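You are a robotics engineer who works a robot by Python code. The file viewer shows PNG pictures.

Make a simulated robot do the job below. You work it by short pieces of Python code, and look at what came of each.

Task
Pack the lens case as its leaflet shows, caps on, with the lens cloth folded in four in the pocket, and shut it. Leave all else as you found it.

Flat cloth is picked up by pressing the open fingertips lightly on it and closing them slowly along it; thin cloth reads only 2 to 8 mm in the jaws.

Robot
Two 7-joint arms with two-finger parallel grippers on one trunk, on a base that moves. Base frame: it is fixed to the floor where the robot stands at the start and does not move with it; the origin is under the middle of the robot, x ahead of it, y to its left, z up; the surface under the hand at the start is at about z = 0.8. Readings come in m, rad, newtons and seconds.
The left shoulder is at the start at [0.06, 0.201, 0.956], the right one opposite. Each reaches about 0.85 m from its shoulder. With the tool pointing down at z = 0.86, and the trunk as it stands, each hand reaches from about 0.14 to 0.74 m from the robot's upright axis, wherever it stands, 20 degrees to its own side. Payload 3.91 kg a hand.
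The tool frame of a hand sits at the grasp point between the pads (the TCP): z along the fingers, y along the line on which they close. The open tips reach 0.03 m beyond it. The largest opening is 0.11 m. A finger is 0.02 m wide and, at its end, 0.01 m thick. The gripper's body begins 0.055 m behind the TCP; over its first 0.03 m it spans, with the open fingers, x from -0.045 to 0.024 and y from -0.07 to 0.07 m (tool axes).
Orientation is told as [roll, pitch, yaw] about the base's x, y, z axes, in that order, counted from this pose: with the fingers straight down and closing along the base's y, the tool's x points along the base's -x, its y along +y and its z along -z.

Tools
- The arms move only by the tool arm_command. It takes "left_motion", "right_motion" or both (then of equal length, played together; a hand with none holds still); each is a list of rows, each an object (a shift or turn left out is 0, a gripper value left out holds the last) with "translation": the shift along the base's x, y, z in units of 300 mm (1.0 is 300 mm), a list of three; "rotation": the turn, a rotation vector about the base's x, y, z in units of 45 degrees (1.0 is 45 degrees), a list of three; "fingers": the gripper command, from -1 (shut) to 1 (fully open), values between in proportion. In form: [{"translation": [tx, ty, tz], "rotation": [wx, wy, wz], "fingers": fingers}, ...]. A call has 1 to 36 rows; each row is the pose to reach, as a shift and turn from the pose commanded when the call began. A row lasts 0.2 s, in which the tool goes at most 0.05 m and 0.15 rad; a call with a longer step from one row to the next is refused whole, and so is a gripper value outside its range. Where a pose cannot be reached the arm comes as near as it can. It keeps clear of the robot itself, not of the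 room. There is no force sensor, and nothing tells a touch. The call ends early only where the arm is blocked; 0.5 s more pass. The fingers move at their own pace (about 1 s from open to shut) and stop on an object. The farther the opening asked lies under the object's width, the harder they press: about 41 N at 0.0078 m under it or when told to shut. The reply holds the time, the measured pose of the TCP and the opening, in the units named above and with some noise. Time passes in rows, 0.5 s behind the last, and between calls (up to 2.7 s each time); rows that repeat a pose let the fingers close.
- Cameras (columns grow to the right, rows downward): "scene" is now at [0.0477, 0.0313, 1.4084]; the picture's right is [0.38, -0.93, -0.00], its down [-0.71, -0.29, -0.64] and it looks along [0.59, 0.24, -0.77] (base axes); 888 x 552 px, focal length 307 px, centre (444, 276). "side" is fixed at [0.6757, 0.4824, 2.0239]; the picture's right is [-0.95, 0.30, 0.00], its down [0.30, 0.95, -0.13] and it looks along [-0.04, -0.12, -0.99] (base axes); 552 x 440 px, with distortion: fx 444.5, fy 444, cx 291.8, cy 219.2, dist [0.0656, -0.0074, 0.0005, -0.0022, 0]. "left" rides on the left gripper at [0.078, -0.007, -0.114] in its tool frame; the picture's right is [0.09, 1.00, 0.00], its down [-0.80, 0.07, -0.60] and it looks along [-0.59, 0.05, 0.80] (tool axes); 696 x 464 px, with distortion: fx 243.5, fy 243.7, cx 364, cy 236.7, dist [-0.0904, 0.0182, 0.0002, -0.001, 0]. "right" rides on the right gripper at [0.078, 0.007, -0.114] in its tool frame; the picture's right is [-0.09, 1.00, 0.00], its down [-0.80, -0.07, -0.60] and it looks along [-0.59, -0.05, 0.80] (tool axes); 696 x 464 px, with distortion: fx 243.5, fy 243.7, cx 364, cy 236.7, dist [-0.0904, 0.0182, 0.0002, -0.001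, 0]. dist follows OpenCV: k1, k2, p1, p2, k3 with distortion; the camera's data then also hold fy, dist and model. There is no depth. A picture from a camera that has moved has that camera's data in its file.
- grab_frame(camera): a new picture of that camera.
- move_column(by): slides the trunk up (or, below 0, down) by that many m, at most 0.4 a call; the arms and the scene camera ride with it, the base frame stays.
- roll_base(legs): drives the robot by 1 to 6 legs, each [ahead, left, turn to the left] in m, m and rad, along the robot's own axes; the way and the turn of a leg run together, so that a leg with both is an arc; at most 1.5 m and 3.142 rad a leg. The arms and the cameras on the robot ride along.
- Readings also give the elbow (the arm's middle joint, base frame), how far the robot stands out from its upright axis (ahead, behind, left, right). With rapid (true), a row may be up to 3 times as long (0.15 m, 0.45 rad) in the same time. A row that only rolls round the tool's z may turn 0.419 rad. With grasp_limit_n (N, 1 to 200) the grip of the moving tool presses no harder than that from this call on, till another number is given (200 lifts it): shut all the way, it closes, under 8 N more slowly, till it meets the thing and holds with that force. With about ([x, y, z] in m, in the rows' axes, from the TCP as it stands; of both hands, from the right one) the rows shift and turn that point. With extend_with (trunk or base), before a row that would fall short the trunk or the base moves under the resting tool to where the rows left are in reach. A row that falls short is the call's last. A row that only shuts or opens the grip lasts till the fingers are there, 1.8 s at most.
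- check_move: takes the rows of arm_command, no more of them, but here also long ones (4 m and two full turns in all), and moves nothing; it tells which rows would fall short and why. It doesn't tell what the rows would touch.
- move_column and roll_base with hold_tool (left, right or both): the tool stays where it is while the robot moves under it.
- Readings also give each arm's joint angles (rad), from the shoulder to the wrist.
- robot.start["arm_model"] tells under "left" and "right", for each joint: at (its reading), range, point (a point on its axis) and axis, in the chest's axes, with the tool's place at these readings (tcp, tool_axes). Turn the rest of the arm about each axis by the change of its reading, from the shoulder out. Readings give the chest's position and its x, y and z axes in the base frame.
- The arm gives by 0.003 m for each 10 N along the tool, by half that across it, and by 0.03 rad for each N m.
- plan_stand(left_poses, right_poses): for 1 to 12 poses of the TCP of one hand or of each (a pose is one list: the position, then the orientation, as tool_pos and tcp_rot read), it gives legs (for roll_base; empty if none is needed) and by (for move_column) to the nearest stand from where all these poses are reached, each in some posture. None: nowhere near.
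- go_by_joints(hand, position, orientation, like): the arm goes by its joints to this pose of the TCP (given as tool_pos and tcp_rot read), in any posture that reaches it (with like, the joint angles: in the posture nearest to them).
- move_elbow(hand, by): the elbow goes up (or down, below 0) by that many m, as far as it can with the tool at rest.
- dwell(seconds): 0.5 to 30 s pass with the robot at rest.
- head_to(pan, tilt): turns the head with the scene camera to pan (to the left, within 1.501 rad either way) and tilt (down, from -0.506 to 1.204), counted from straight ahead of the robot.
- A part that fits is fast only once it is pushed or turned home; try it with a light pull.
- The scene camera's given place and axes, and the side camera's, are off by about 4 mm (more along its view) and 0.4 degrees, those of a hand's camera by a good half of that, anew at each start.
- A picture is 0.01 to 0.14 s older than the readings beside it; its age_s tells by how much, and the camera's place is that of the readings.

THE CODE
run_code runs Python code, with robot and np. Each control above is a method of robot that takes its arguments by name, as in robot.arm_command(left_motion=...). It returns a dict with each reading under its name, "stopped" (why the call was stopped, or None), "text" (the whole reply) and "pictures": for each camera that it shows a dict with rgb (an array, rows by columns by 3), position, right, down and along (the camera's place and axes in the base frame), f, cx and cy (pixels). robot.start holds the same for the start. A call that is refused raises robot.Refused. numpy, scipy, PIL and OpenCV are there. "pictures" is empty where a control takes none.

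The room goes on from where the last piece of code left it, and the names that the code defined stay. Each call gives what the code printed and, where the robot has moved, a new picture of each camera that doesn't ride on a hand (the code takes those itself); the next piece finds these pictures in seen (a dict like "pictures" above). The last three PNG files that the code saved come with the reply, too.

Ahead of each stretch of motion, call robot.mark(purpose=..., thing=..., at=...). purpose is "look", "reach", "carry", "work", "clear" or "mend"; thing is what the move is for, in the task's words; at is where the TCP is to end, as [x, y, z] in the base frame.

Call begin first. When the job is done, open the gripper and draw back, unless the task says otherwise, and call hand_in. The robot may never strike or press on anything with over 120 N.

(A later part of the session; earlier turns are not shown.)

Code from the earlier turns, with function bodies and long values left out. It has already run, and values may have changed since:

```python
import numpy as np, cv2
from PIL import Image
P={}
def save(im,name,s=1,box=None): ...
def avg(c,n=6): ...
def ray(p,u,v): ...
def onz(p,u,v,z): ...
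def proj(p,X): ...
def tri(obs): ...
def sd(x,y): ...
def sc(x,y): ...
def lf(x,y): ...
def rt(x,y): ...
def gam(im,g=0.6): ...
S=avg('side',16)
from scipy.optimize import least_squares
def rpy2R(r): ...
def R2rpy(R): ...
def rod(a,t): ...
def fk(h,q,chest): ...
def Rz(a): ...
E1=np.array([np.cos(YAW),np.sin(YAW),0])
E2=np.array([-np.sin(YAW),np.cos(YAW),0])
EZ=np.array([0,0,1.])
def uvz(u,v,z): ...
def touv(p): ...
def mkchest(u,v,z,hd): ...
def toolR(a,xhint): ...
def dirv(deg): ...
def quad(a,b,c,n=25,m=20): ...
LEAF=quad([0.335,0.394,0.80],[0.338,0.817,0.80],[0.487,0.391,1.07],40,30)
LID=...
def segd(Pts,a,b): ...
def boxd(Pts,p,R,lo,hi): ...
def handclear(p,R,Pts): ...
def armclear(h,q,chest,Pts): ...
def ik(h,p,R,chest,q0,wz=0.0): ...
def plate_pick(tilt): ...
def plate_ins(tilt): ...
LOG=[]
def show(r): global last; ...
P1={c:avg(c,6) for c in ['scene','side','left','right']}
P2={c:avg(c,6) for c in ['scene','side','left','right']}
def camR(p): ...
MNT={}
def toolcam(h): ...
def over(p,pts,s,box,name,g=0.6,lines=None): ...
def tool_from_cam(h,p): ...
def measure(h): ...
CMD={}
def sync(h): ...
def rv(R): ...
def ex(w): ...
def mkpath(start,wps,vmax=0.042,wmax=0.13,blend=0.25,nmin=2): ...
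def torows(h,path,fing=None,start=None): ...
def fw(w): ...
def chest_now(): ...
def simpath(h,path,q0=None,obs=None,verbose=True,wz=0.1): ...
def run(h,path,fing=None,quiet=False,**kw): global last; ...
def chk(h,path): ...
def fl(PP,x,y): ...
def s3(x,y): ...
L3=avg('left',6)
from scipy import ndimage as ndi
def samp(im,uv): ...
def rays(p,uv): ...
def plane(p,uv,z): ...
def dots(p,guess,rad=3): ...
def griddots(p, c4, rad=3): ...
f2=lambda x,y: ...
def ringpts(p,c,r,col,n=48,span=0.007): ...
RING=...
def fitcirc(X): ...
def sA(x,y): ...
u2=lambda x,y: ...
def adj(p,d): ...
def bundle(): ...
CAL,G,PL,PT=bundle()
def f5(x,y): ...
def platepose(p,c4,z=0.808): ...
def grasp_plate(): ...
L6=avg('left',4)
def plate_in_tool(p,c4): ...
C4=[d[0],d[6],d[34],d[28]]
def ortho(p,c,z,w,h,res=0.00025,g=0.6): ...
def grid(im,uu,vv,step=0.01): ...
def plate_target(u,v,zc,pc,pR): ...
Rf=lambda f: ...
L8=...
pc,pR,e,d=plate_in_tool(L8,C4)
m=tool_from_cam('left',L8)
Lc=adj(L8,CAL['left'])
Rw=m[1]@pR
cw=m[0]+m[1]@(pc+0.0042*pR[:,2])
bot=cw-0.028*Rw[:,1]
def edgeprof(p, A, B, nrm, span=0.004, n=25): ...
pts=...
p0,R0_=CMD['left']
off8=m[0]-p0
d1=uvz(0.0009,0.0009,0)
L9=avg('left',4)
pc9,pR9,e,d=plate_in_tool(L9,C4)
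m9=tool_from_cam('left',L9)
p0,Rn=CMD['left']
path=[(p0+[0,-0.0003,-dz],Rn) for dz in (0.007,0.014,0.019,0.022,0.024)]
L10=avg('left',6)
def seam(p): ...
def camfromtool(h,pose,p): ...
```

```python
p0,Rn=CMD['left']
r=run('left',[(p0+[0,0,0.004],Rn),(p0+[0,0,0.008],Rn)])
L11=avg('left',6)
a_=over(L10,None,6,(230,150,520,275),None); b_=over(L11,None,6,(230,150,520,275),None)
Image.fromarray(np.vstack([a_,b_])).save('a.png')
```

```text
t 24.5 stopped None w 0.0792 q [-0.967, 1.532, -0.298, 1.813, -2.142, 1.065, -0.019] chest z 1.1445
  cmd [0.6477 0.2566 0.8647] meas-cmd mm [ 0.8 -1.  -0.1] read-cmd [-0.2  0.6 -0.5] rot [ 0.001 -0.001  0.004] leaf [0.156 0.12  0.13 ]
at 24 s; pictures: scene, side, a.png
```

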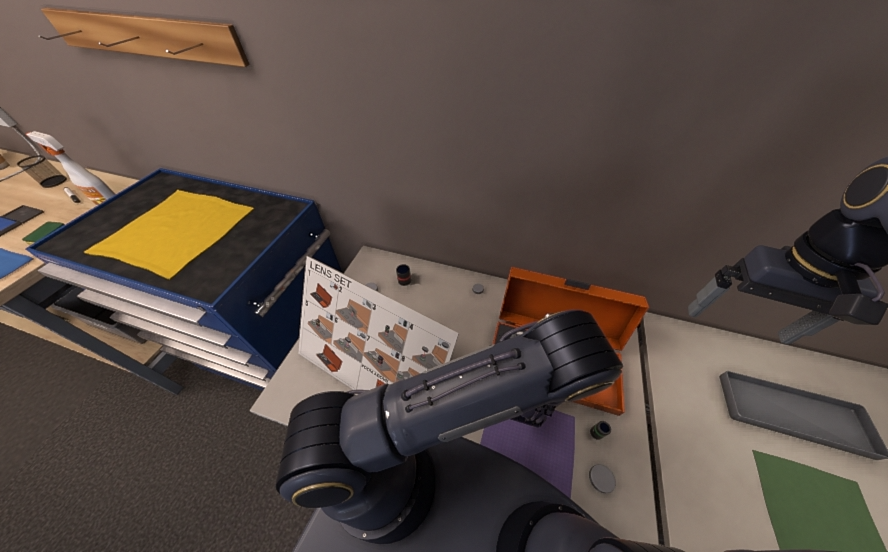

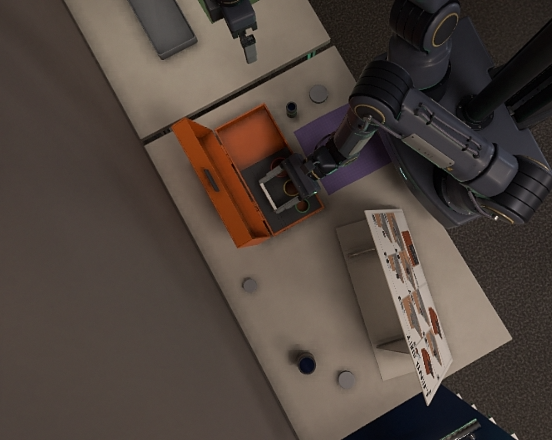

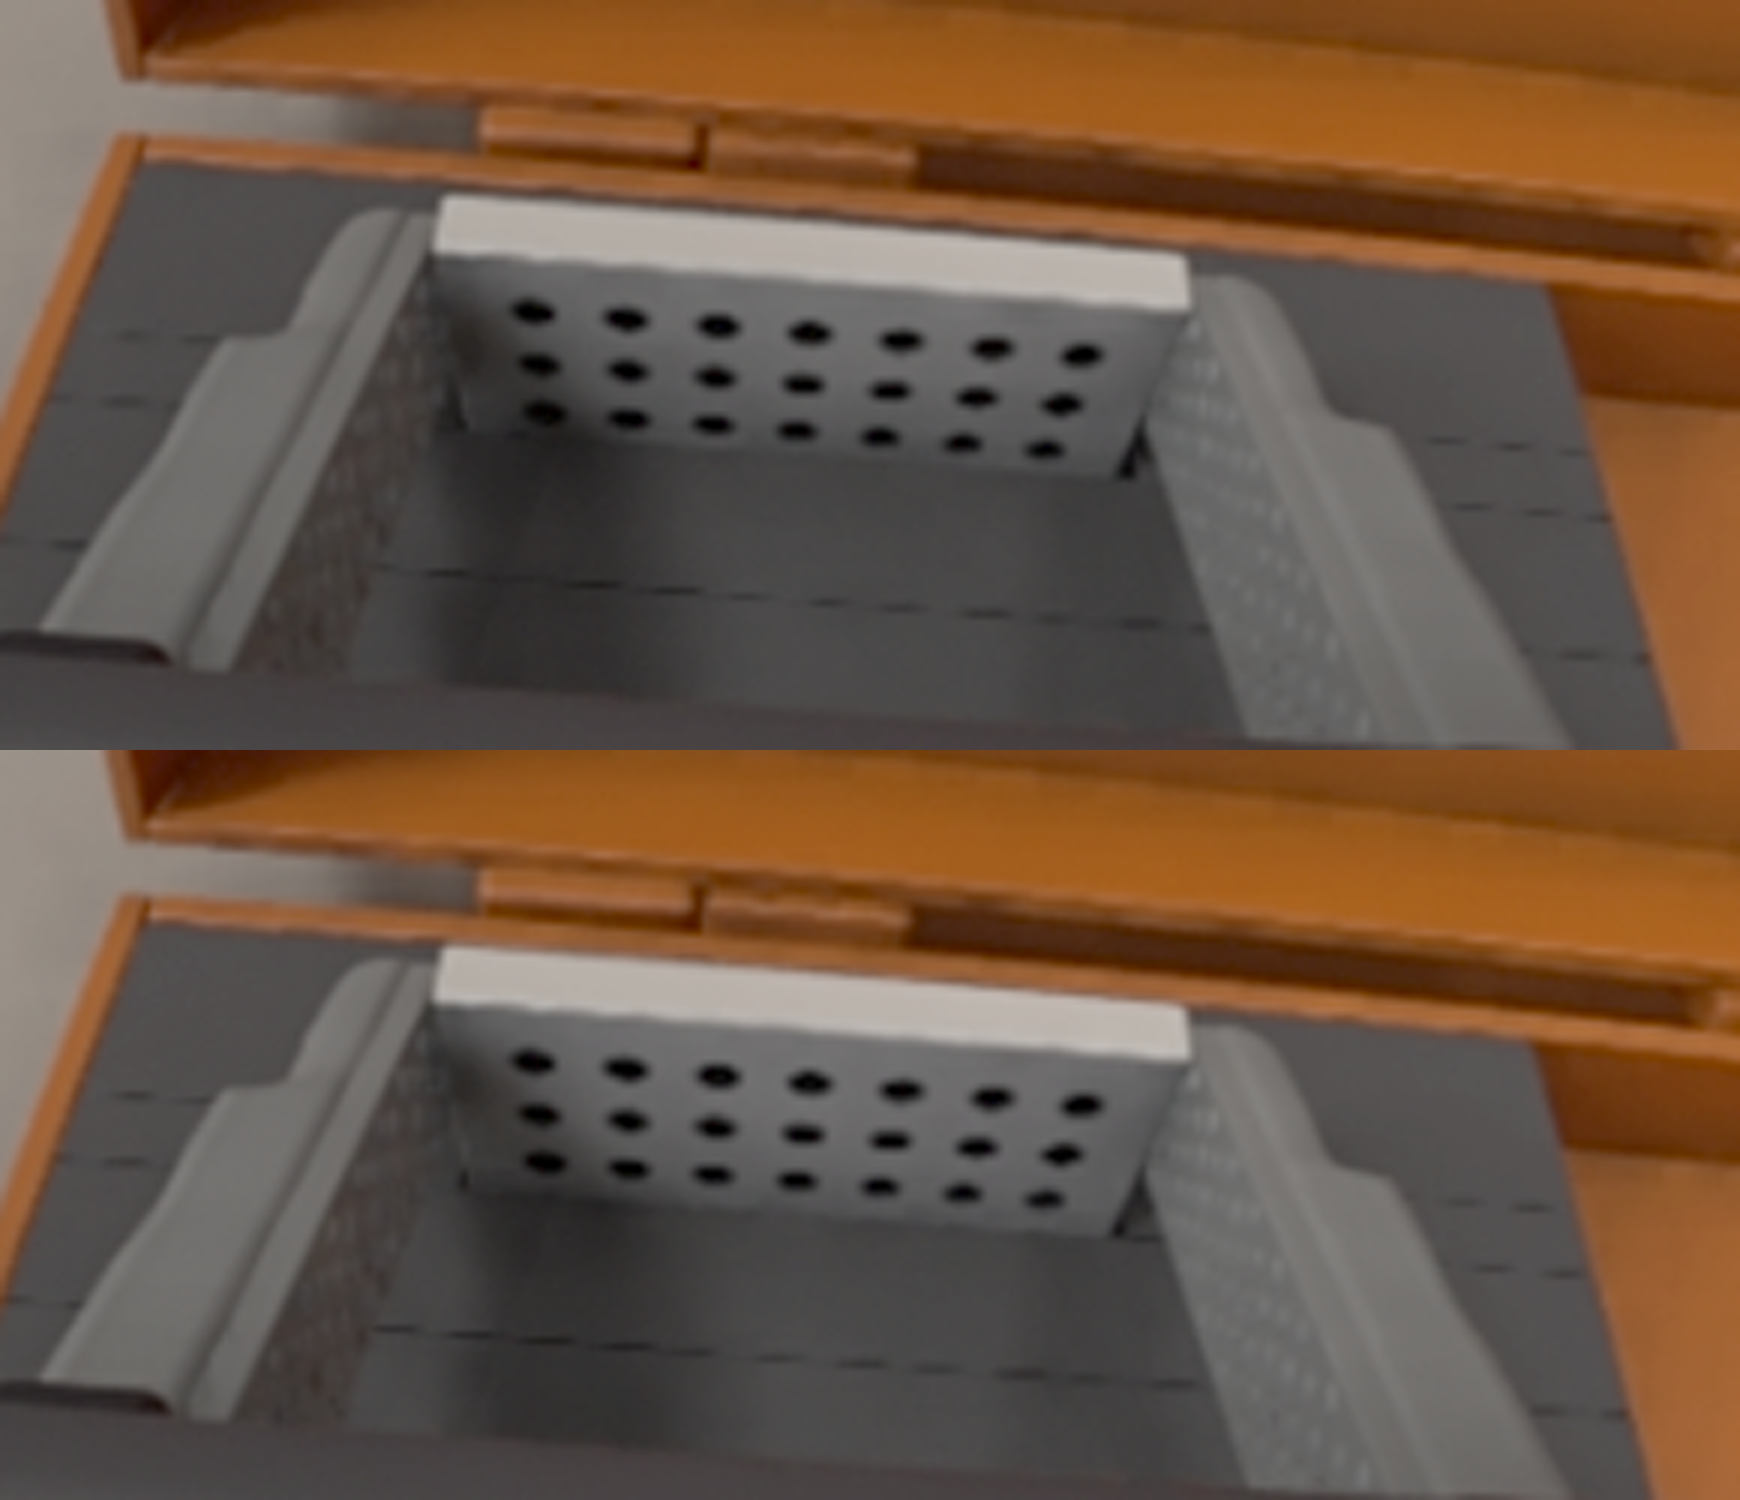

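```python
def plategap(p):
    # height of the slot's front edge on the plate's face (mm from the plate's centre), from the picture
    tc=adj(toolcam('left'),CAL['left']); tc['rgb']=p['rgb']
    return 1000*(edgeprof(tc,pc+pR@[-0.025,-0.0075,0],pc+pR@[0.025,-0.0075,0],pR[:,1],0.0045,11).mean()-0.0075)
print(plategap(L10),plategap(L11))
p0,Rn=CMD['left']; zc=0.8612
pz=lambda z:(np.array([p0[0],p0[1],z]),Rn)
robot.mark(purpose='work',thing='calibration plate',at=list(pz(zc)[0]))
r=run('left',[pz(z) for z in (0.875,0.887,0.891,0.887,0.878,0.868,0.861,0.857,0.854,0.8535)])
L12=avg('left',6); print(plategap(L12))
r=run('left',[pz(0.859),pz(zc+0.0015)])
L13=avg('left',6); print(plategap(L13))
a_=over(L12,None,6,(230,170,520,260),None); b_=over(L13,None,6,(230,170,520,260),None)
Image.fromarray(np.vstack([a_,b_])).save('a.png')
```

```text
-3.945852385808175 -5.0770709293291585
t 26.6 stopped None w 0.0792 q [-0.965, 1.559, -0.297, 1.798, -2.14, 1.087, -0.01] chest z 1.1457
  cmd [0.6477 0.2566 0.8535] meas-cmd mm [-0.7  0.2  7.8] read-cmd [0.9 1.4 7.8] rot [ 0.005 -0.018  0.006] leaf [0.154 0.12  0.13 ]
-3.49790357660463
t 27.6 stopped None w 0.0792 q [-0.965, 1.538, -0.297, 1.81, -2.145, 1.066, -0.017] chest z 1.1464
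  cmd [0.6477 0.2566 0.8627] meas-cmd mm [0.4 1.  1.1] read-cmd [ 0.7 -0.1  1.2] rot [ 0.001 -0.     0.003] leaf [0.156 0.119 0.129]
-4.377454729626675
at 28 s; pictures: scene, side, a.png
```

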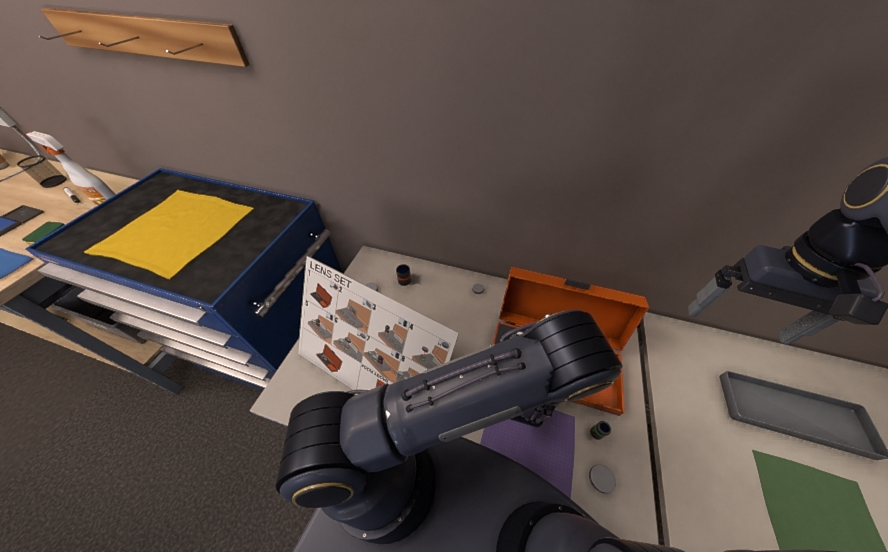

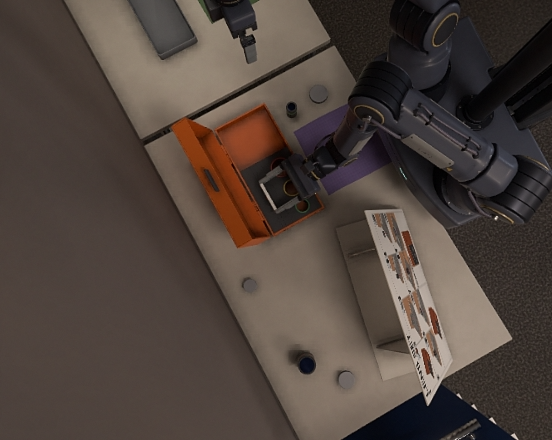

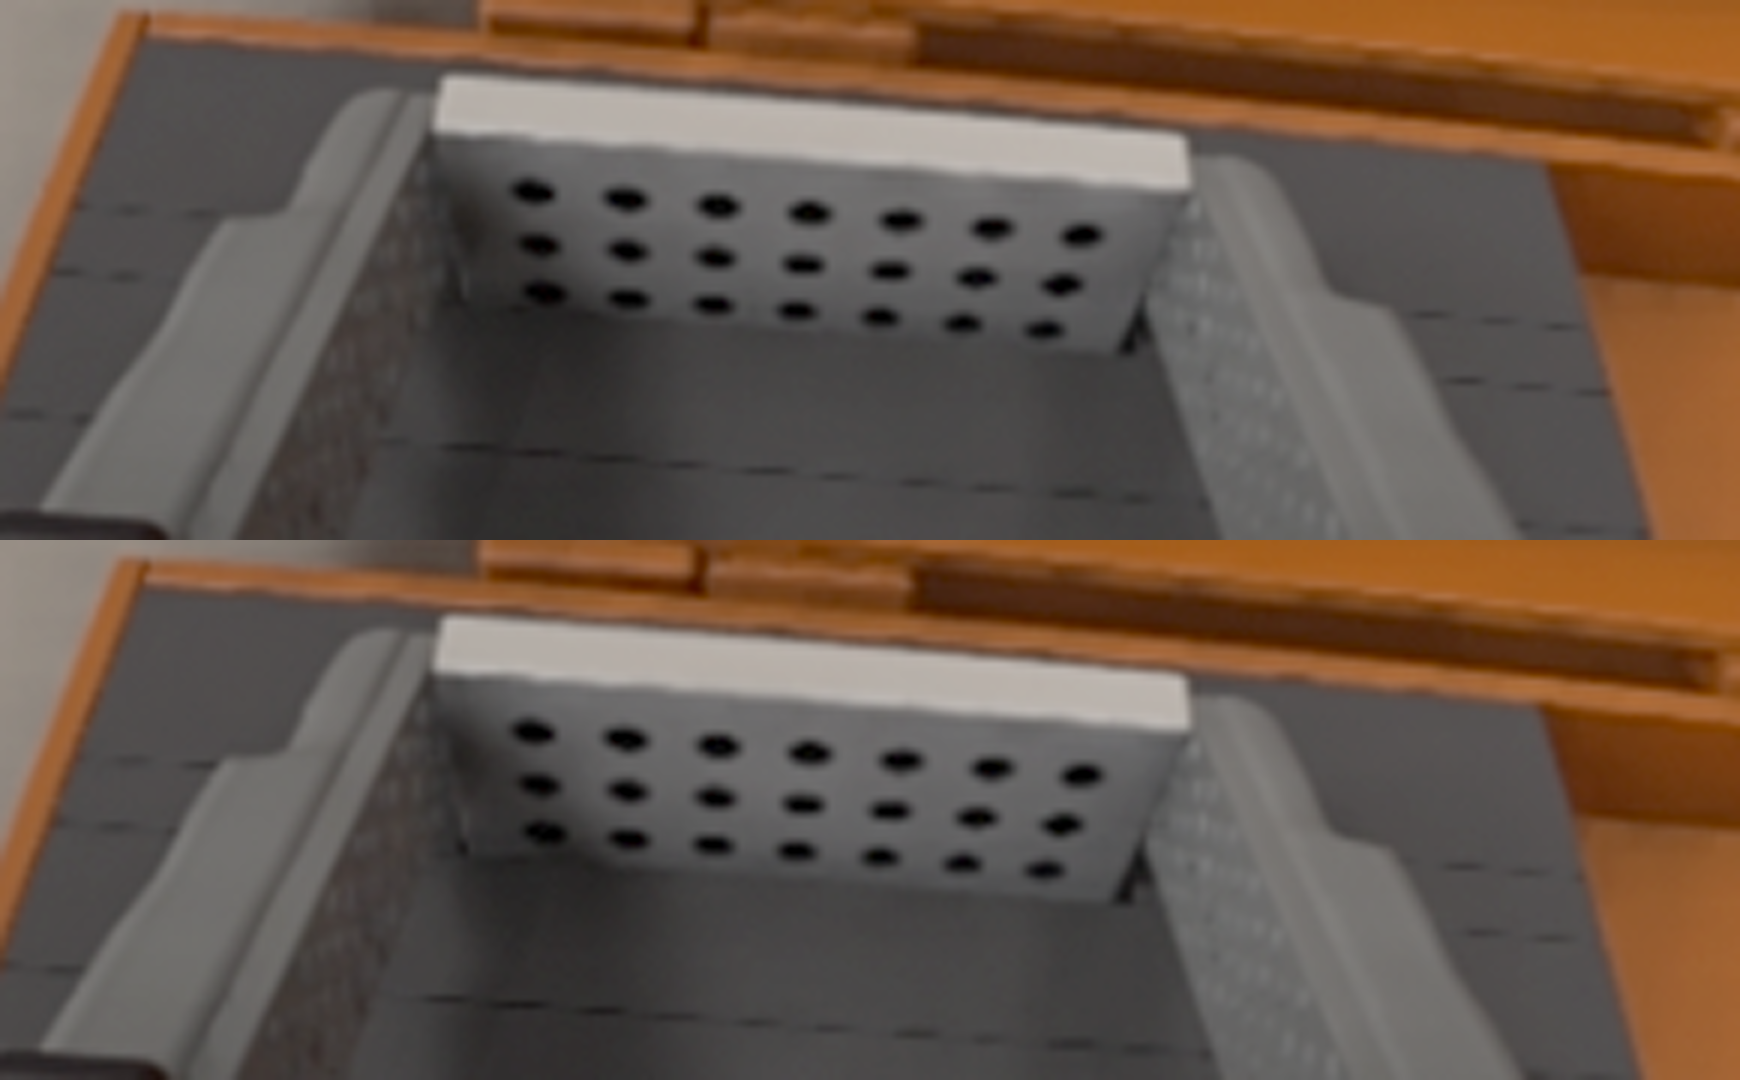

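```python
def cyl_edges(p,c,r,zt,zb,parts='tbs',n=60):
    """model edge points (angle,z,kind) visible from camera p"""
    o=np.array(p['position']); d=o[:2]-c[:2]; D=np.linalg.norm(d); a0=np.arctan2(d[1],d[0]); half=np.arccos(min(r/D,0.999)); E=[]
    if 't' in parts: E+=[(a,1.0,'c') for a in np.linspace(0,2*np.pi,n,endpoint=False)]
    if 'f' in parts: E+=[(a,1.0,'c') for a in a0+np.pi+np.linspace(-1,1,n//2)*(np.pi-half)*0.95]
    if D>r*1.3:
        if 'b' in parts: E+=[(a,0.0,'c') for a in a0+np.linspace(-1,1,n//3)*half*0.9]
        if 's' in parts: E+=[(a0+s*half,f,'s') for s in(-1,1) for f in np.linspace(0.15,0.85,max(2,int((zt-zb)/0.004)))]
    return E
def cyl_pts(E,c,r,zt,zb):
    a=np.array([e[0] for e in E]); f=np.array([e[1] for e in E])
    X=np.c_[c[0]+r*np.cos(a),c[1]+r*np.sin(a),zb+(zt-zb)*f]
    T=np.array([[-np.sin(e[0]),np.cos(e[0]),0] if e[2]=='c' else [0,0,1.] for e in E]); return X,T
def findedge(p,X,T,k,mask=None):
    uv=proj(p,X); t=proj(p,X+T*1e-4)-uv; t/=np.linalg.norm(t,axis=1)[:,None]; nn=np.c_[t[:,1],-t[:,0]]
    s=np.arange(-k-1,k+1.01,0.2); im=gam(p,0.6).astype(float)
    pr=samp(im,uv[:,None]+s[None,:,None]*nn[:,None]); g=np.linalg.norm(np.gradient(ndi.gaussian_filter1d(pr,2,axis=1),axis=1),axis=2); g=g*np.exp(-0.5*(s/(1.2*k))**2); g[:,np.abs(s)>k]=0
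    i=g.argmax(1); mx=g.max(1); w=np.clip(g-0.6*mx[:,None],0,None)*(np.abs(s[None]-s[i][:,None])<1.3)
    off=(w*s).sum(1)/np.maximum(w.sum(1),1e-9); ok=(mx>0.7)&(uv.min(1)>3)&(uv[:,0]<im.shape[1]-4)&(uv[:,1]<im.shape[0]-4)
    if mask is not None: ok&=mask(uv)
    return uv+off[:,None]*nn,nn,ok
def fitcyl(views,x0,free=(0,1,2,3),ks=(4,2.5,1.5,1.5),verbose=True):
    x=np.array(x0,float); free=list(free)   # cx,cy,r,zt,zb
    for k in ks:
        ob=[]
        for v in views:
            p,parts=v[0],v[1]; E=cyl_edges(p,x[:2],*x[2:],parts); X,T=cyl_pts(E,x[:2],*x[2:]); uv,nn,ok=findedge(p,X,T,k,v[2] if len(v)>2 else None); ob.append((p,E,uv,nn,ok))
        def f(y):
            z=x.copy(); z[free]=y
            return np.concatenate([((proj(p,cyl_pts(E,z[:2],*z[2:])[0])-uv)*nn).sum(1)[ok] for p,E,uv,nn,ok in ob])
        s=least_squares(f,x[free],loss='cauchy',f_scale=0.4,x_scale=0.001); x[free]=s.x
    if verbose: print('cyl',x,'uv',touv(np.r_[x[:2],0])[:2],'med res',np.round(np.median(np.abs(s.fun)),2),len(s.fun))
    return x
def showcyl(views,x,name,size=420):
    ims=[]
    for v in views:
        p=v[0]; X,T=cyl_pts(cyl_edges(p,x[:2],*x[2:],v[1],n=36),x[:2],*x[2:]); uv=proj(p,X); c=(uv.min(0)+uv.max(0))/2; h=int(np.ptp(uv,axis=0).max()*0.5+10)
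        s=size/(2*h); M=np.array([[s,0,(h-c[0])*s],[0,s,(h-c[1])*s]]); im=cv2.warpAffine(gam(p,0.6),M,(size,size),flags=cv2.INTER_CUBIC)
        for q in uv@M[:,:2].T+M[:,2]: cv2.circle(im,(int(round(q[0])),int(round(q[1]))),1,(0,255,255),-1)
        ims.append(im)
    im=np.hstack(ims)
    if name: Image.fromarray(im).save(name)
    return im
A_=lambda p,c:adj(p,CAL[c])
vS=[(A_(L3,'left'),'tbs'),(A_(L6,'left'),'tbs'),(A_(L11,'left'),'tbs'),(A_(S,'side'),'t')]
capS=fitcyl(vS,[0.793,0.470,0.019,0.812,0.800]); i1=showcyl(vS,capS,None,380)
vG=[(A_(P['right'],'right'),'tbs'),(A_(P1['right'],'right'),'tbs'),(A_(P2['right'],'right'),'t'),(A_(L3,'left'),'tbs')]
lensG=fitcyl(vG,[0.541,0.041,0.015,0.848,0.800]); i2=showcyl(vG,lensG,None,380)
vR=[(A_(P2['left'],'left'),'tbs'),(A_(P2['right'],'right'),'tbs'),(A_(S,'side'),'t'),(A_(S,'side'),'tbs')]
lensR=fitcyl(vR[:3],[0.707,0.703,0.023,0.86,0.800]); i3=showcyl(vR,lensR,None,380)
Image.fromarray(np.vstack([i1,i2,i3])).save('a.png')
```

```text
cyl [0.7962 0.4711 0.0182 0.8102 0.8   ] uv [0.8752 0.2999] med res 0.21 312
cyl [0.5413 0.0398 0.0146 0.8467 0.8   ] uv [ 0.5381 -0.0708] med res 0.28 366
cyl [0.71   0.7052 0.0218 0.8573 0.8   ] uv [0.8382 0.5466] med res 0.26 276
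at 28 s; pictures: a.png
```

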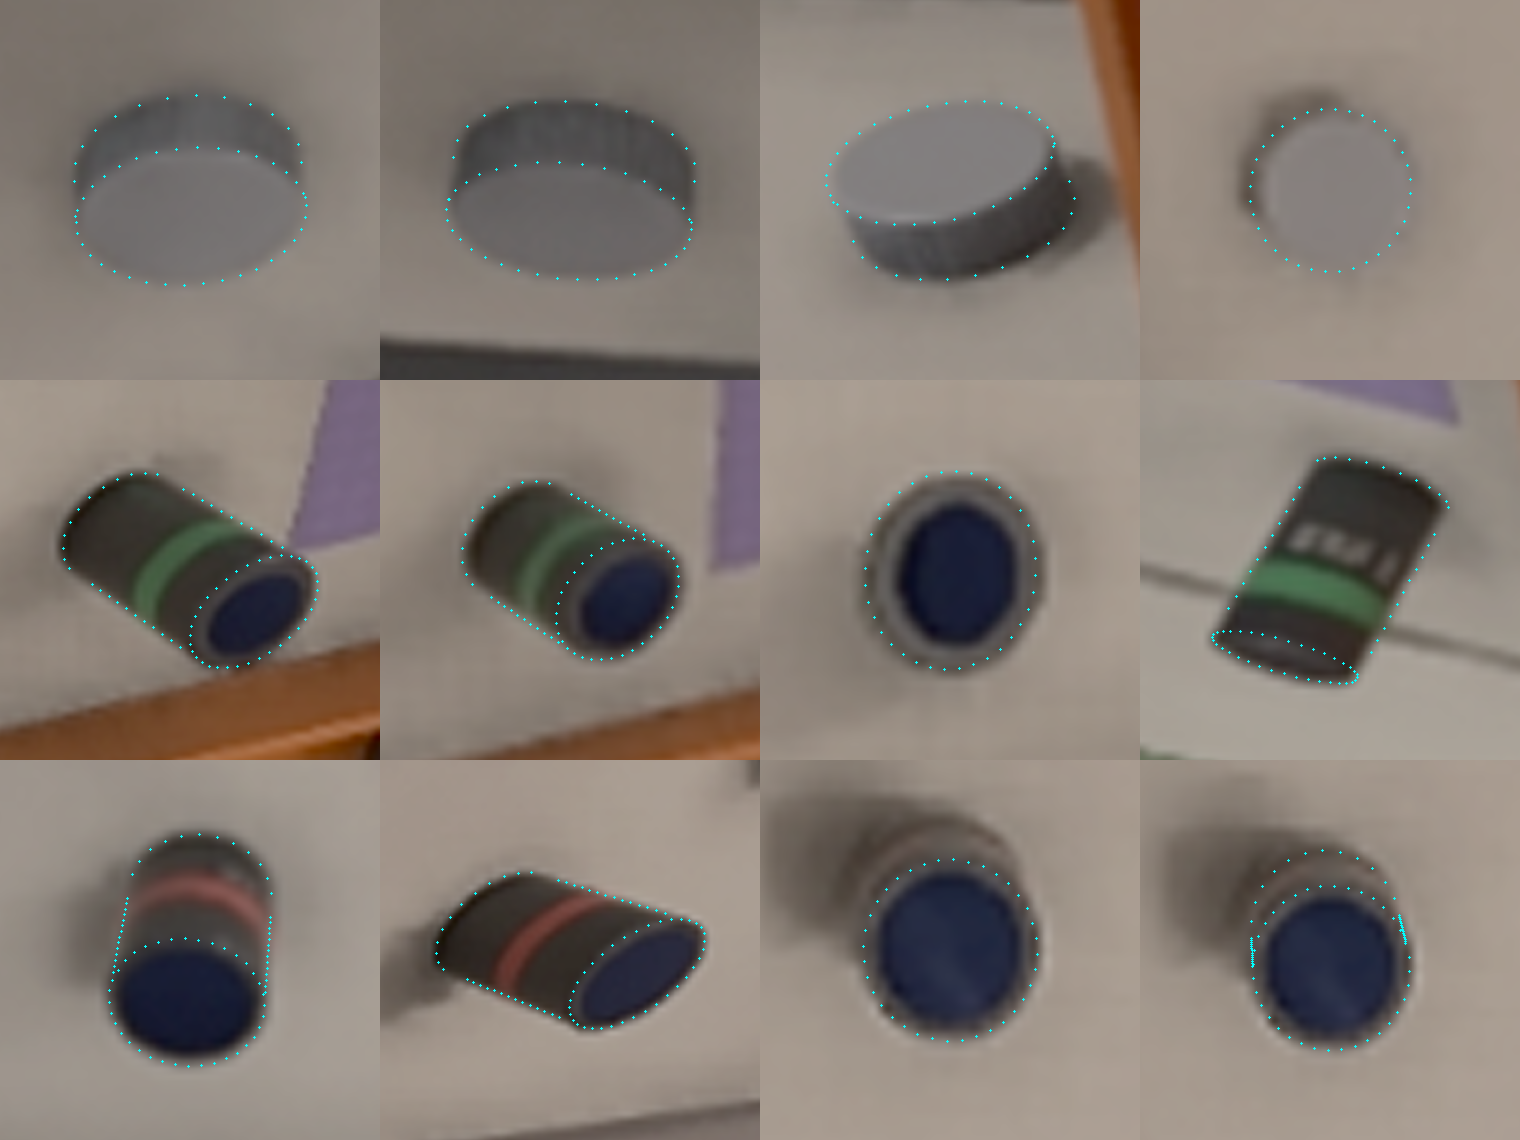

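```python
def segseg(a,b,c,d):
    return segd(np.linspace(a,b,20),c,d)
def run2(pl,pr,fl_=None,fr_=None,**kw):
    global last
    r=robot.arm_command(left_motion=torows('left',pl,fl_),right_motion=torows('right',pr,fr_),**kw)
    last=r; LOG.append({k:v for k,v in r.items() if k!='pictures'}); print('t',r['t'],'stopped',r['stopped'])
    for h,pa in (('left',pl),('right',pr)):
        CMD[h]=(np.array(pa[-1][0]),pa[-1][1]); m=measure(h)
        print(h,'w',r[h+'_width'],'q',r[h+'_joint angles'],'\n  cmd',CMD[h][0],'meas-cmd',np.round((m[0]-CMD[h][0])*1000,1),'read-cmd',np.round((np.array(r[h+'_tool_pos'])-CMD[h][0])*1000,1),'rot',np.round(rv(m[1]@CMD[h][1].T),3))
    ex_=[l for l in r['text'].split('\n') if ':' not in l or not l.split(':')[0] in r]
    if ex_: print(ex_)
    return r
def pad(path,start,n,front=True):
    k=n-len(path); return [start]*k+path if front else path+[path[-1]]*k
def clear2(pl,pr):
    ql=simpath('left',pl,verbose=False); qr=simpath('right',pr,verbose=False); ch=chest_now(); out=[]
    for a,b in zip(ql,qr):
        pa,Ra,Ja=fk('left',a,ch); pb,Rb,Jb=fk('right',b,ch)
        A=[Ja[1],Ja[3],Ja[5],pa]; B=[Jb[1],Jb[3],Jb[5],pb]
        out.append(np.r_[armclear('left',a,ch,LEAF),armclear('left',a,ch,LID).min(),armclear('right',b,ch,LEAF).min(),armclear('right',b,ch,LID).min(),min(segseg(A[i],A[i+1],B[j],B[j+1]) for i in range(3) for j in range(3))])
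    return np.array(out),ql,qr
Rd=toolR(-EZ,-E1); Rr=toolR(-EZ,dirv(210))
ps=np.array([p0[0],p0[1],0.8603])
pcap=np.r_[capS[:2],0.8312]
pl=mkpath((ps,Rn),[(ps+[0,0,0.055]-0.02*E1,Rn),(uvz(0.70,0.16,1.045),Rf(0.65)),(uvz(0.78,0.30,1.07),Rf(0.25)),(uvz(0.865,0.32,1.03),Rd),(pcap+[0,0,0.06]+0.004*E2,Rd)],wmax=0.135)
plens=np.r_[lensG[:2],0.861]
pr=mkpath(CMD['right'],[(plens+[0.01,-0.01,0.15],Rr),(plens+[0,0,0.045],Rr)])
print(len(pl),len(pr)); pr=pad(pr,CMD['right'],len(pl))
c,ql,qr=clear2(pl,pr); print(np.round(c,3)); print(ql[-1],qr[-1])
```

```text
31 10
[[0.163 0.119 0.121 0.05  0.354 0.26  0.245]
 [0.179 0.121 0.103 0.068 0.354 0.26  0.245]
 [0.187 0.121 0.094 0.066 0.354 0.26  0.255]
 [0.194 0.119 0.086 0.061 0.354 0.26  0.266]
 [0.2   0.118 0.08  0.056 0.354 0.26  0.278]
 [0.206 0.121 0.074 0.051 0.354 0.26  0.287]
 [0.211 0.127 0.074 0.053 0.354 0.26  0.275]
 [0.213 0.131 0.074 0.056 0.354 0.26  0.272]
 [0.215 0.133 0.074 0.059 0.354 0.26  0.277]
 [0.216 0.134 0.075 0.059 0.354 0.26  0.29 ]
 [0.216 0.135 0.077 0.056 0.354 0.26  0.311]
 [0.216 0.14  0.083 0.052 0.354 0.26  0.335]
 [0.216 0.149 0.093 0.055 0.354 0.26  0.362]
 [0.216 0.162 0.102 0.064 0.354 0.26  0.391]
 [0.215 0.175 0.11  0.073 0.354 0.26  0.403]
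 [0.213 0.184 0.118 0.077 0.354 0.26  0.403]
 [0.211 0.191 0.128 0.075 0.354 0.26  0.403]
 [0.208 0.196 0.138 0.068 0.354 0.26  0.403]
 [0.204 0.2   0.145 0.058 0.354 0.26  0.403]
 [0.2   0.203 0.147 0.048 0.354 0.26  0.403]
 [0.195 0.205 0.151 0.041 0.354 0.26  0.403]
 [0.189 0.207 0.157 0.039 0.354 0.251 0.403]
 [0.183 0.207 0.165 0.039 0.341 0.236 0.403]
 [0.177 0.205 0.174 0.039 0.327 0.223 0.403]
 [0.169 0.202 0.185 0.04  0.316 0.214 0.403]
 [0.161 0.195 0.191 0.038 0.296 0.209 0.403]
 [0.15  0.183 0.194 0.032 0.282 0.197 0.403]
 [0.137 0.167 0.196 0.032 0.275 0.186 0.403]
 [0.12  0.146 0.2   0.02  0.27  0.18  0.403]
 [0.103 0.128 0.204 0.009 0.268 0.174 0.403]
 [0.095 0.12  0.207 0.008 0.268 0.172 0.403]]
[-0.1109  1.2791 -0.1811  0.8413 -0.2013  1.0542  0.2458] [-0.1353  0.6411 -0.3722  2.2137 -0.4593  0.2905 -0.1292]
at 28 s; pictures: none, as the robot has not moved
```

```python
tc=adj(toolcam('left'),CAL['left'])
for nm,(a,b) in {'housL':(219,815),'housR':(1213,850),'railL':(328,592),'railR':(1104,648),'railLf':(372,510),'railRf':(1081,590),'housL0':(360,622),'housR0':(1085,657)}.items():
    o,d=ray(tc,*u2(a,b)); print(nm,[np.round(o+d*(x-o[0])/d[0],4) for x in (0.024,0.03)])
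m=measure('right'); Sx=avg('scene',3); Sd=avg('side',3)
def boxpts(lo,hi,n=8):
    import itertools
    C=np.array(list(itertools.product(*zip(lo,hi)))); out=[]
    for i in range(8):
        for j in range(i):
            if (C[i]!=C[j]).sum()==1: out+=list(np.linspace(C[i],C[j],n))
    return np.array(out)
B=np.vstack([boxpts([-.045,-.07,-.085],[.024,.07,-.055]),boxpts([-.01,-.065,0.029],[.01,.065,.03],2)])
over(Sx,m[0]+B@m[1].T,5,(660,150,888,370),'a.png')
m2=tool_from_cam('left',P['left'])
over(P['scene'],m2[0]+B@m2[1].T,8,(230,130,380,270),'b.png')
over(A_(S,'side'),m2[0]+B@m2[1].T,10,(385,160,480,250),'c.png')
```

```text
housL [array([ 0.024 , -0.0498, -0.0984]), array([ 0.03  , -0.045 , -0.0999])]
housR [array([ 0.024 ,  0.0487, -0.0986]), array([ 0.03  ,  0.0425, -0.1001])]
railL [array([ 0.024 , -0.056 , -0.0724]), array([ 0.03  , -0.0505, -0.0768])]
railR [array([ 0.024 ,  0.0515, -0.0742]), array([ 0.03  ,  0.045 , -0.0783])]
railLf [array([ 0.024 , -0.0594, -0.056 ]), array([ 0.03  , -0.0536, -0.0622])]
railRf [array([ 0.024 ,  0.0543, -0.0634]), array([ 0.03  ,  0.0475, -0.0688])]
housL0 [array([ 0.024 , -0.0491, -0.0765]), array([ 0.03  , -0.0444, -0.0804])]
housR0 [array([ 0.024 ,  0.0475, -0.0757]), array([ 0.03  ,  0.0414, -0.0797])]
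at 28 s; pictures: a.png, b.png, c.png
```

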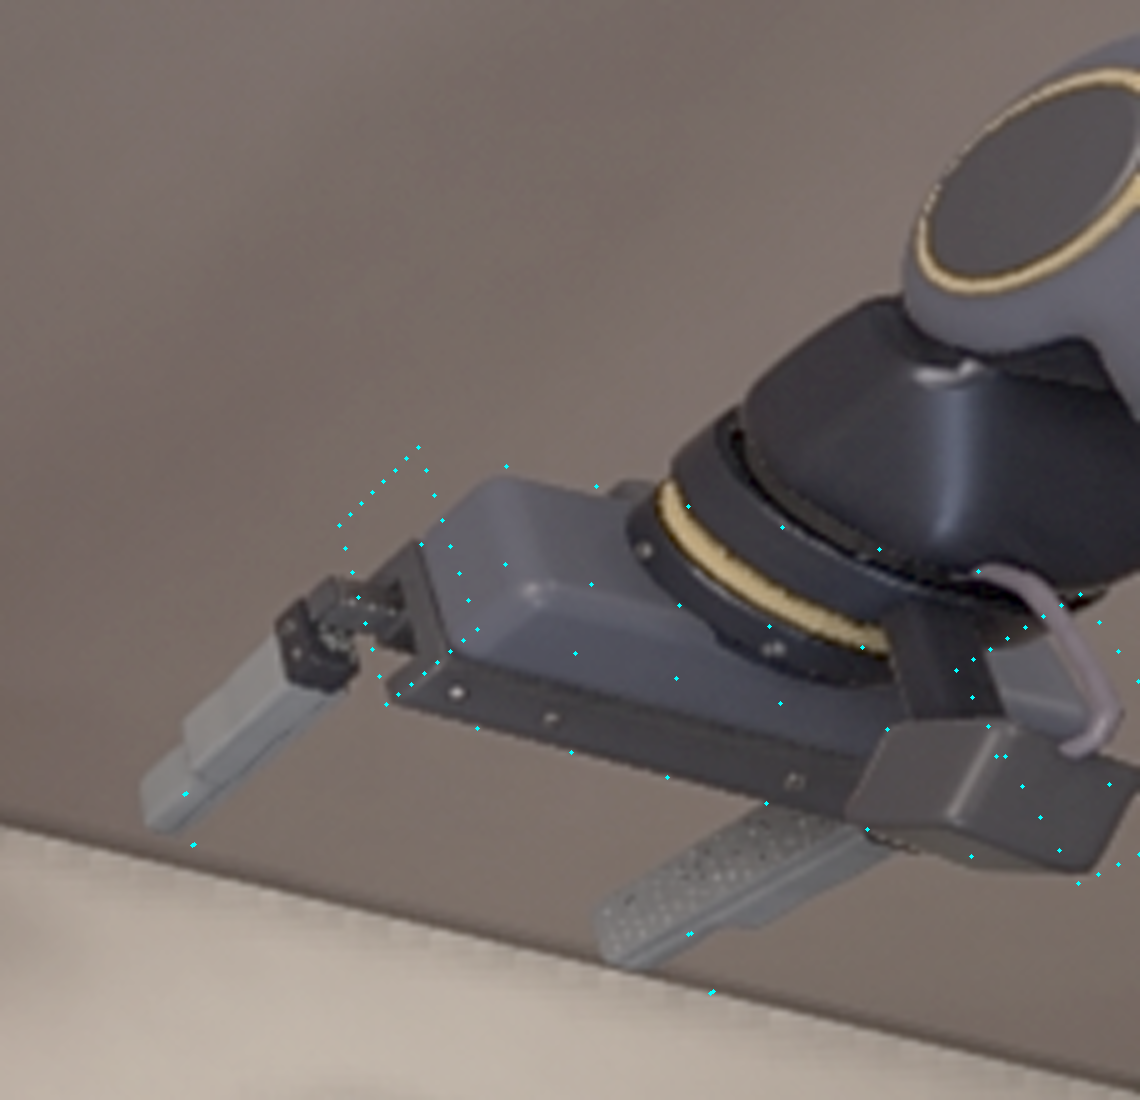

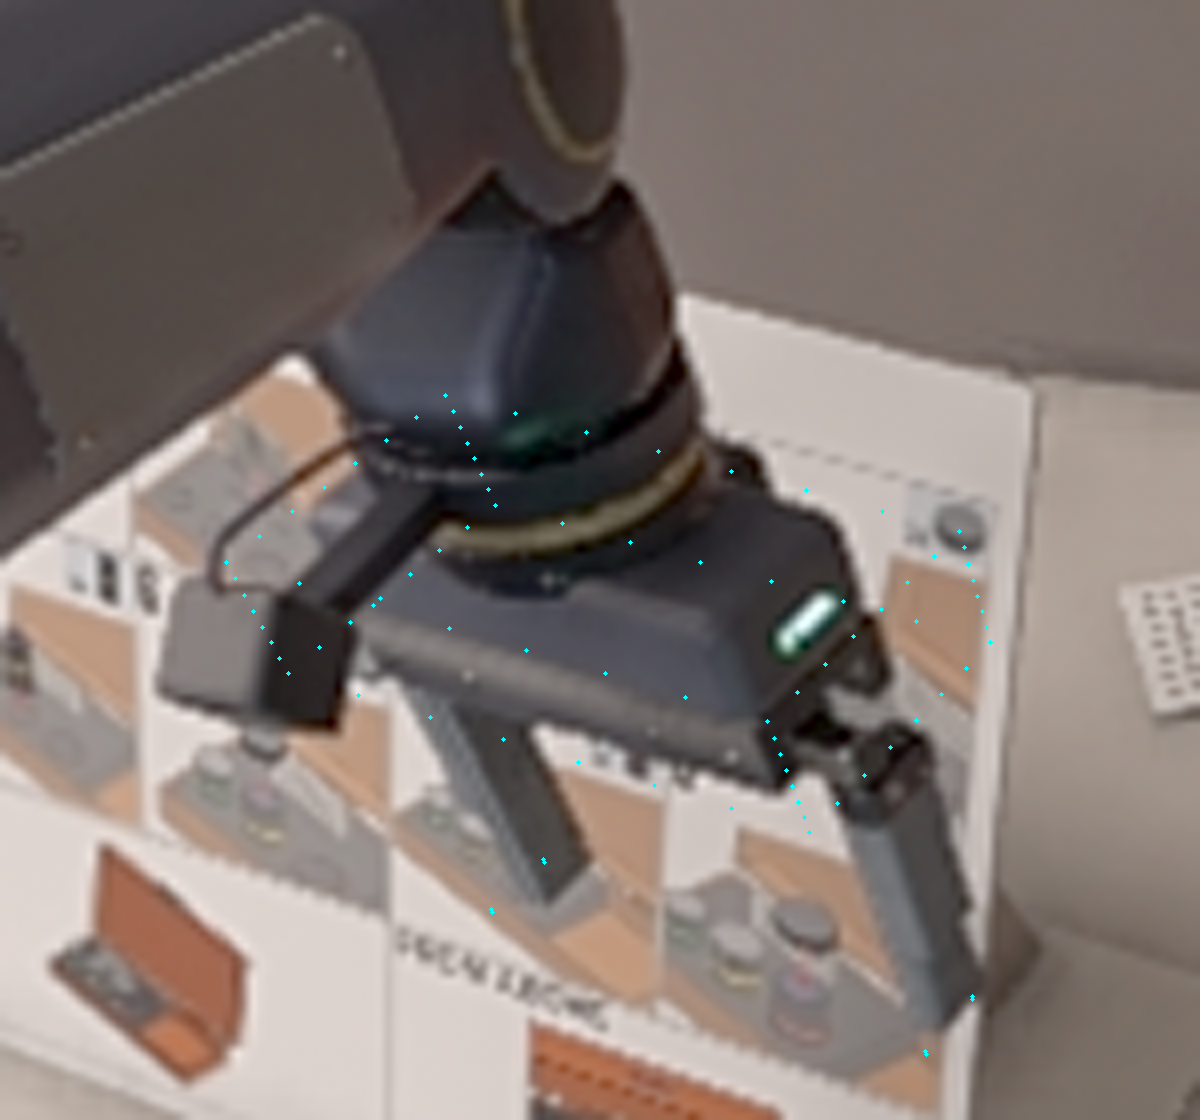

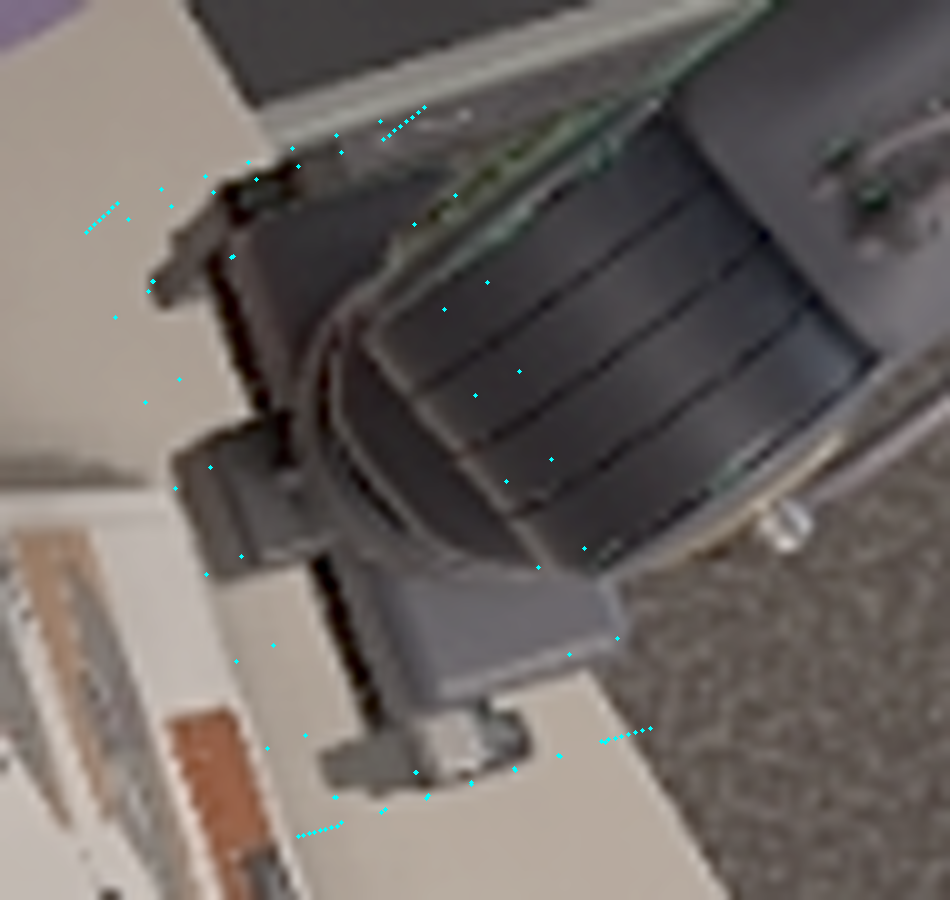

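```python
HW=[0.075]
def handclear(p,R,Pts):
    return min(boxd(Pts,p,R,[-.01,-HW[0],-.055],[.01,HW[0],.03]),boxd(Pts,p,R,[-.025,-.057,-.105],[.025,.057,-.055]),boxd(Pts,p,R,[-.046,-.02,-.11],[0,.02,-.055]),boxd(Pts,p,R,[.03,-.025,-.145],[.10,.025,-.095]),segd(Pts,p-R[:,2]*.12,p-R[:,2]*.205)-0.043)
HW[0]=0.065
Rc=toolR(-EZ,dirv(122))
tl=np.radians(18); Rlook=toolR(-np.cos(tl)*EZ-np.sin(tl)*E2,dirv(105))
plook=uvz(0.86,0.31,1.05)
pl=mkpath((ps,Rn),[(ps+[0,0,0.055]-0.02*E1,Rn),(uvz(0.70,0.16,1.045),Rf(0.65)),(uvz(0.78,0.26,1.075),Rf(0.33)),(plook,Rlook)],wmax=0.135)
qs=simpath('left',pl,verbose=False); ch=chest_now()
cl=np.array([np.r_[armclear('left',q,ch,LEAF),armclear('left',q,ch,LID).min()] for q in qs]); print(cl.min(0),len(pl),qs[-1])
WALL=quad(uvz(0.95,-0.3,0.8),uvz(0.95,0.8,0.8),uvz(0.95,-0.3,1.4),80,50)
print('wall',min(armclear('left',q,ch,WALL).min() for q in qs))
if cl.min()>0.035:
    robot.mark(purpose='clear',thing='calibration plate',at=list(ps))
    r=run('left',[(ps,Rn),(ps,Rn)],fing=[None,fw(0.096)])
    if r['left_width']>0.09:
        robot.mark(purpose='reach',thing='small cap',at=list(pcap))
        r=run('left',pl,fing=[fw(0.096)]*6+[fw(0.062)]*(len(pl)-6))
        L14=avg('left',6); save(gam(L14,0.7)[::-1,::-1],'a.png',2)
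```

```text
[0.1557 0.1182 0.0981 0.0495] 20 [ 0.1109  0.954   0.2922  0.9549 -0.2904  1.2405 -1.2765]
wall 0.024521159081629818
t 28.5 stopped None w 0.0961 q [-0.963, 1.545, -0.297, 1.801, -2.143, 1.066, -0.021] chest z 1.1465
  cmd [0.6477 0.2566 0.8603] meas-cmd mm [ 0.2 -0.8  1.4] read-cmd [ 1.2 -0.9  0.2] rot [0.001 0.001 0.004] leaf [0.155 0.12  0.137]
t 33.5 stopped None w 0.0618 q [0.106, 0.951, 0.291, 0.955, -0.283, 1.244, -1.278] chest z 1.146
  cmd [0.7793 0.478  1.05  ] meas-cmd mm [ 0.7 -0.2  1.9] read-cmd [ 2.9 -0.4  1. ] rot [-0.006 -0.    -0.002] leaf [0.155 0.183 0.225]
at 34 s; pictures: scene, side, a.png
```

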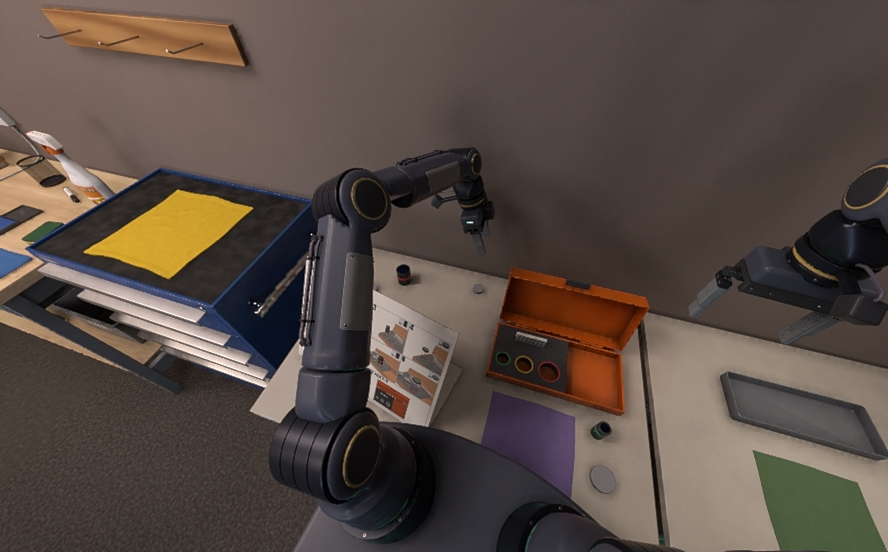

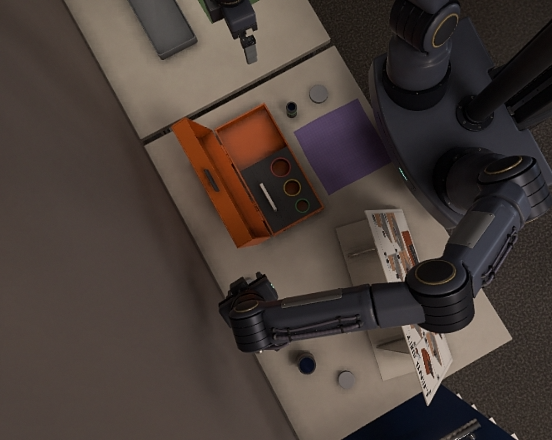

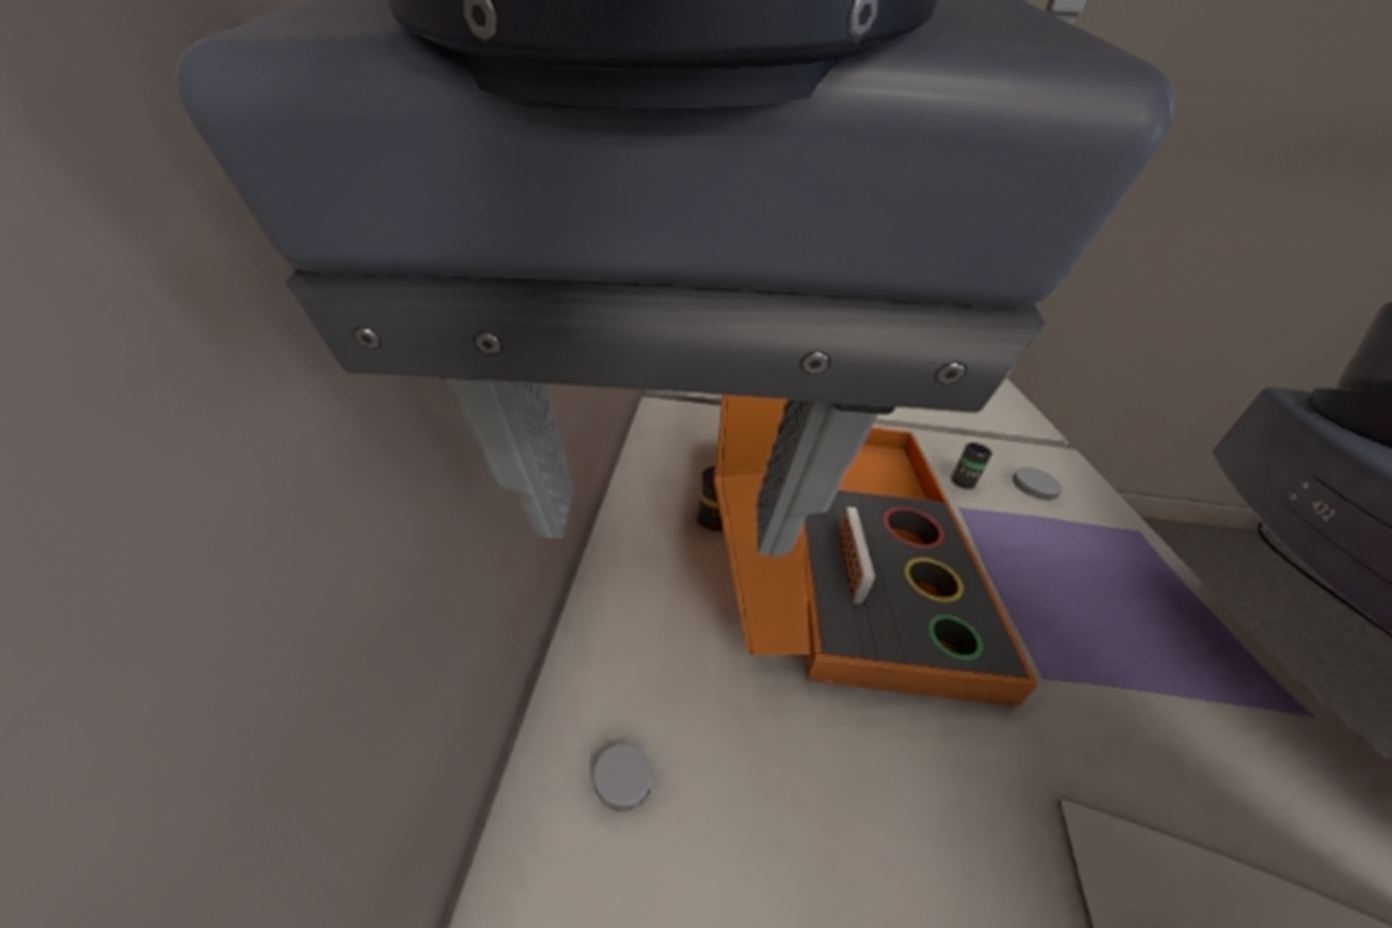

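```python
Lc=A_(L14,'left')
save(gam(L14,0.6)[::-1,::-1],'a.png',9,(325,190,465,345))
def fz(x,y): return (695-(325+(x+.5)/9-.5),463-(190+(y+.5)/9-.5))
print('wall foot',[touv(plane(Lc,[f2(a,b)],0.8)[0]) for a,b in [(643,398),(600,510),(540,670),(455,910)]])
vS2=[(Lc,'t')]+vS; capS=fitcyl(vS2,capS)
for col in 'gyr':
    c,r_=RING[col]; c=np.r_[G['gyr'.index(col)*3:][:2],0.832]
    uv=ringpts(Lc,c,r_,col); v,res=fitcirc(plane(Lc,uv,0.832)); print(col,v,touv(np.r_[v[:2],0]))
```

```text
wall foot [array([ 0.9428, -0.1824,  0.8   ]), array([0.9456, 0.0584, 0.8   ]), array([0.9473, 0.2372, 0.8   ]), array([0.9469, 0.3787, 0.8   ])]
cyl [0.796  0.4712 0.0182 0.8103 0.8   ] uv [0.875 0.3  ] med res 0.26 367
g [0.5944 0.3077 0.0179] [0.6445 0.1808 0.    ]
y [0.6057 0.2522 0.0221] [0.6443 0.1241 0.    ]
r [0.6185 0.1886 0.0258] [0.6439 0.0593 0.    ]
at 34 s; pictures: a.png
```

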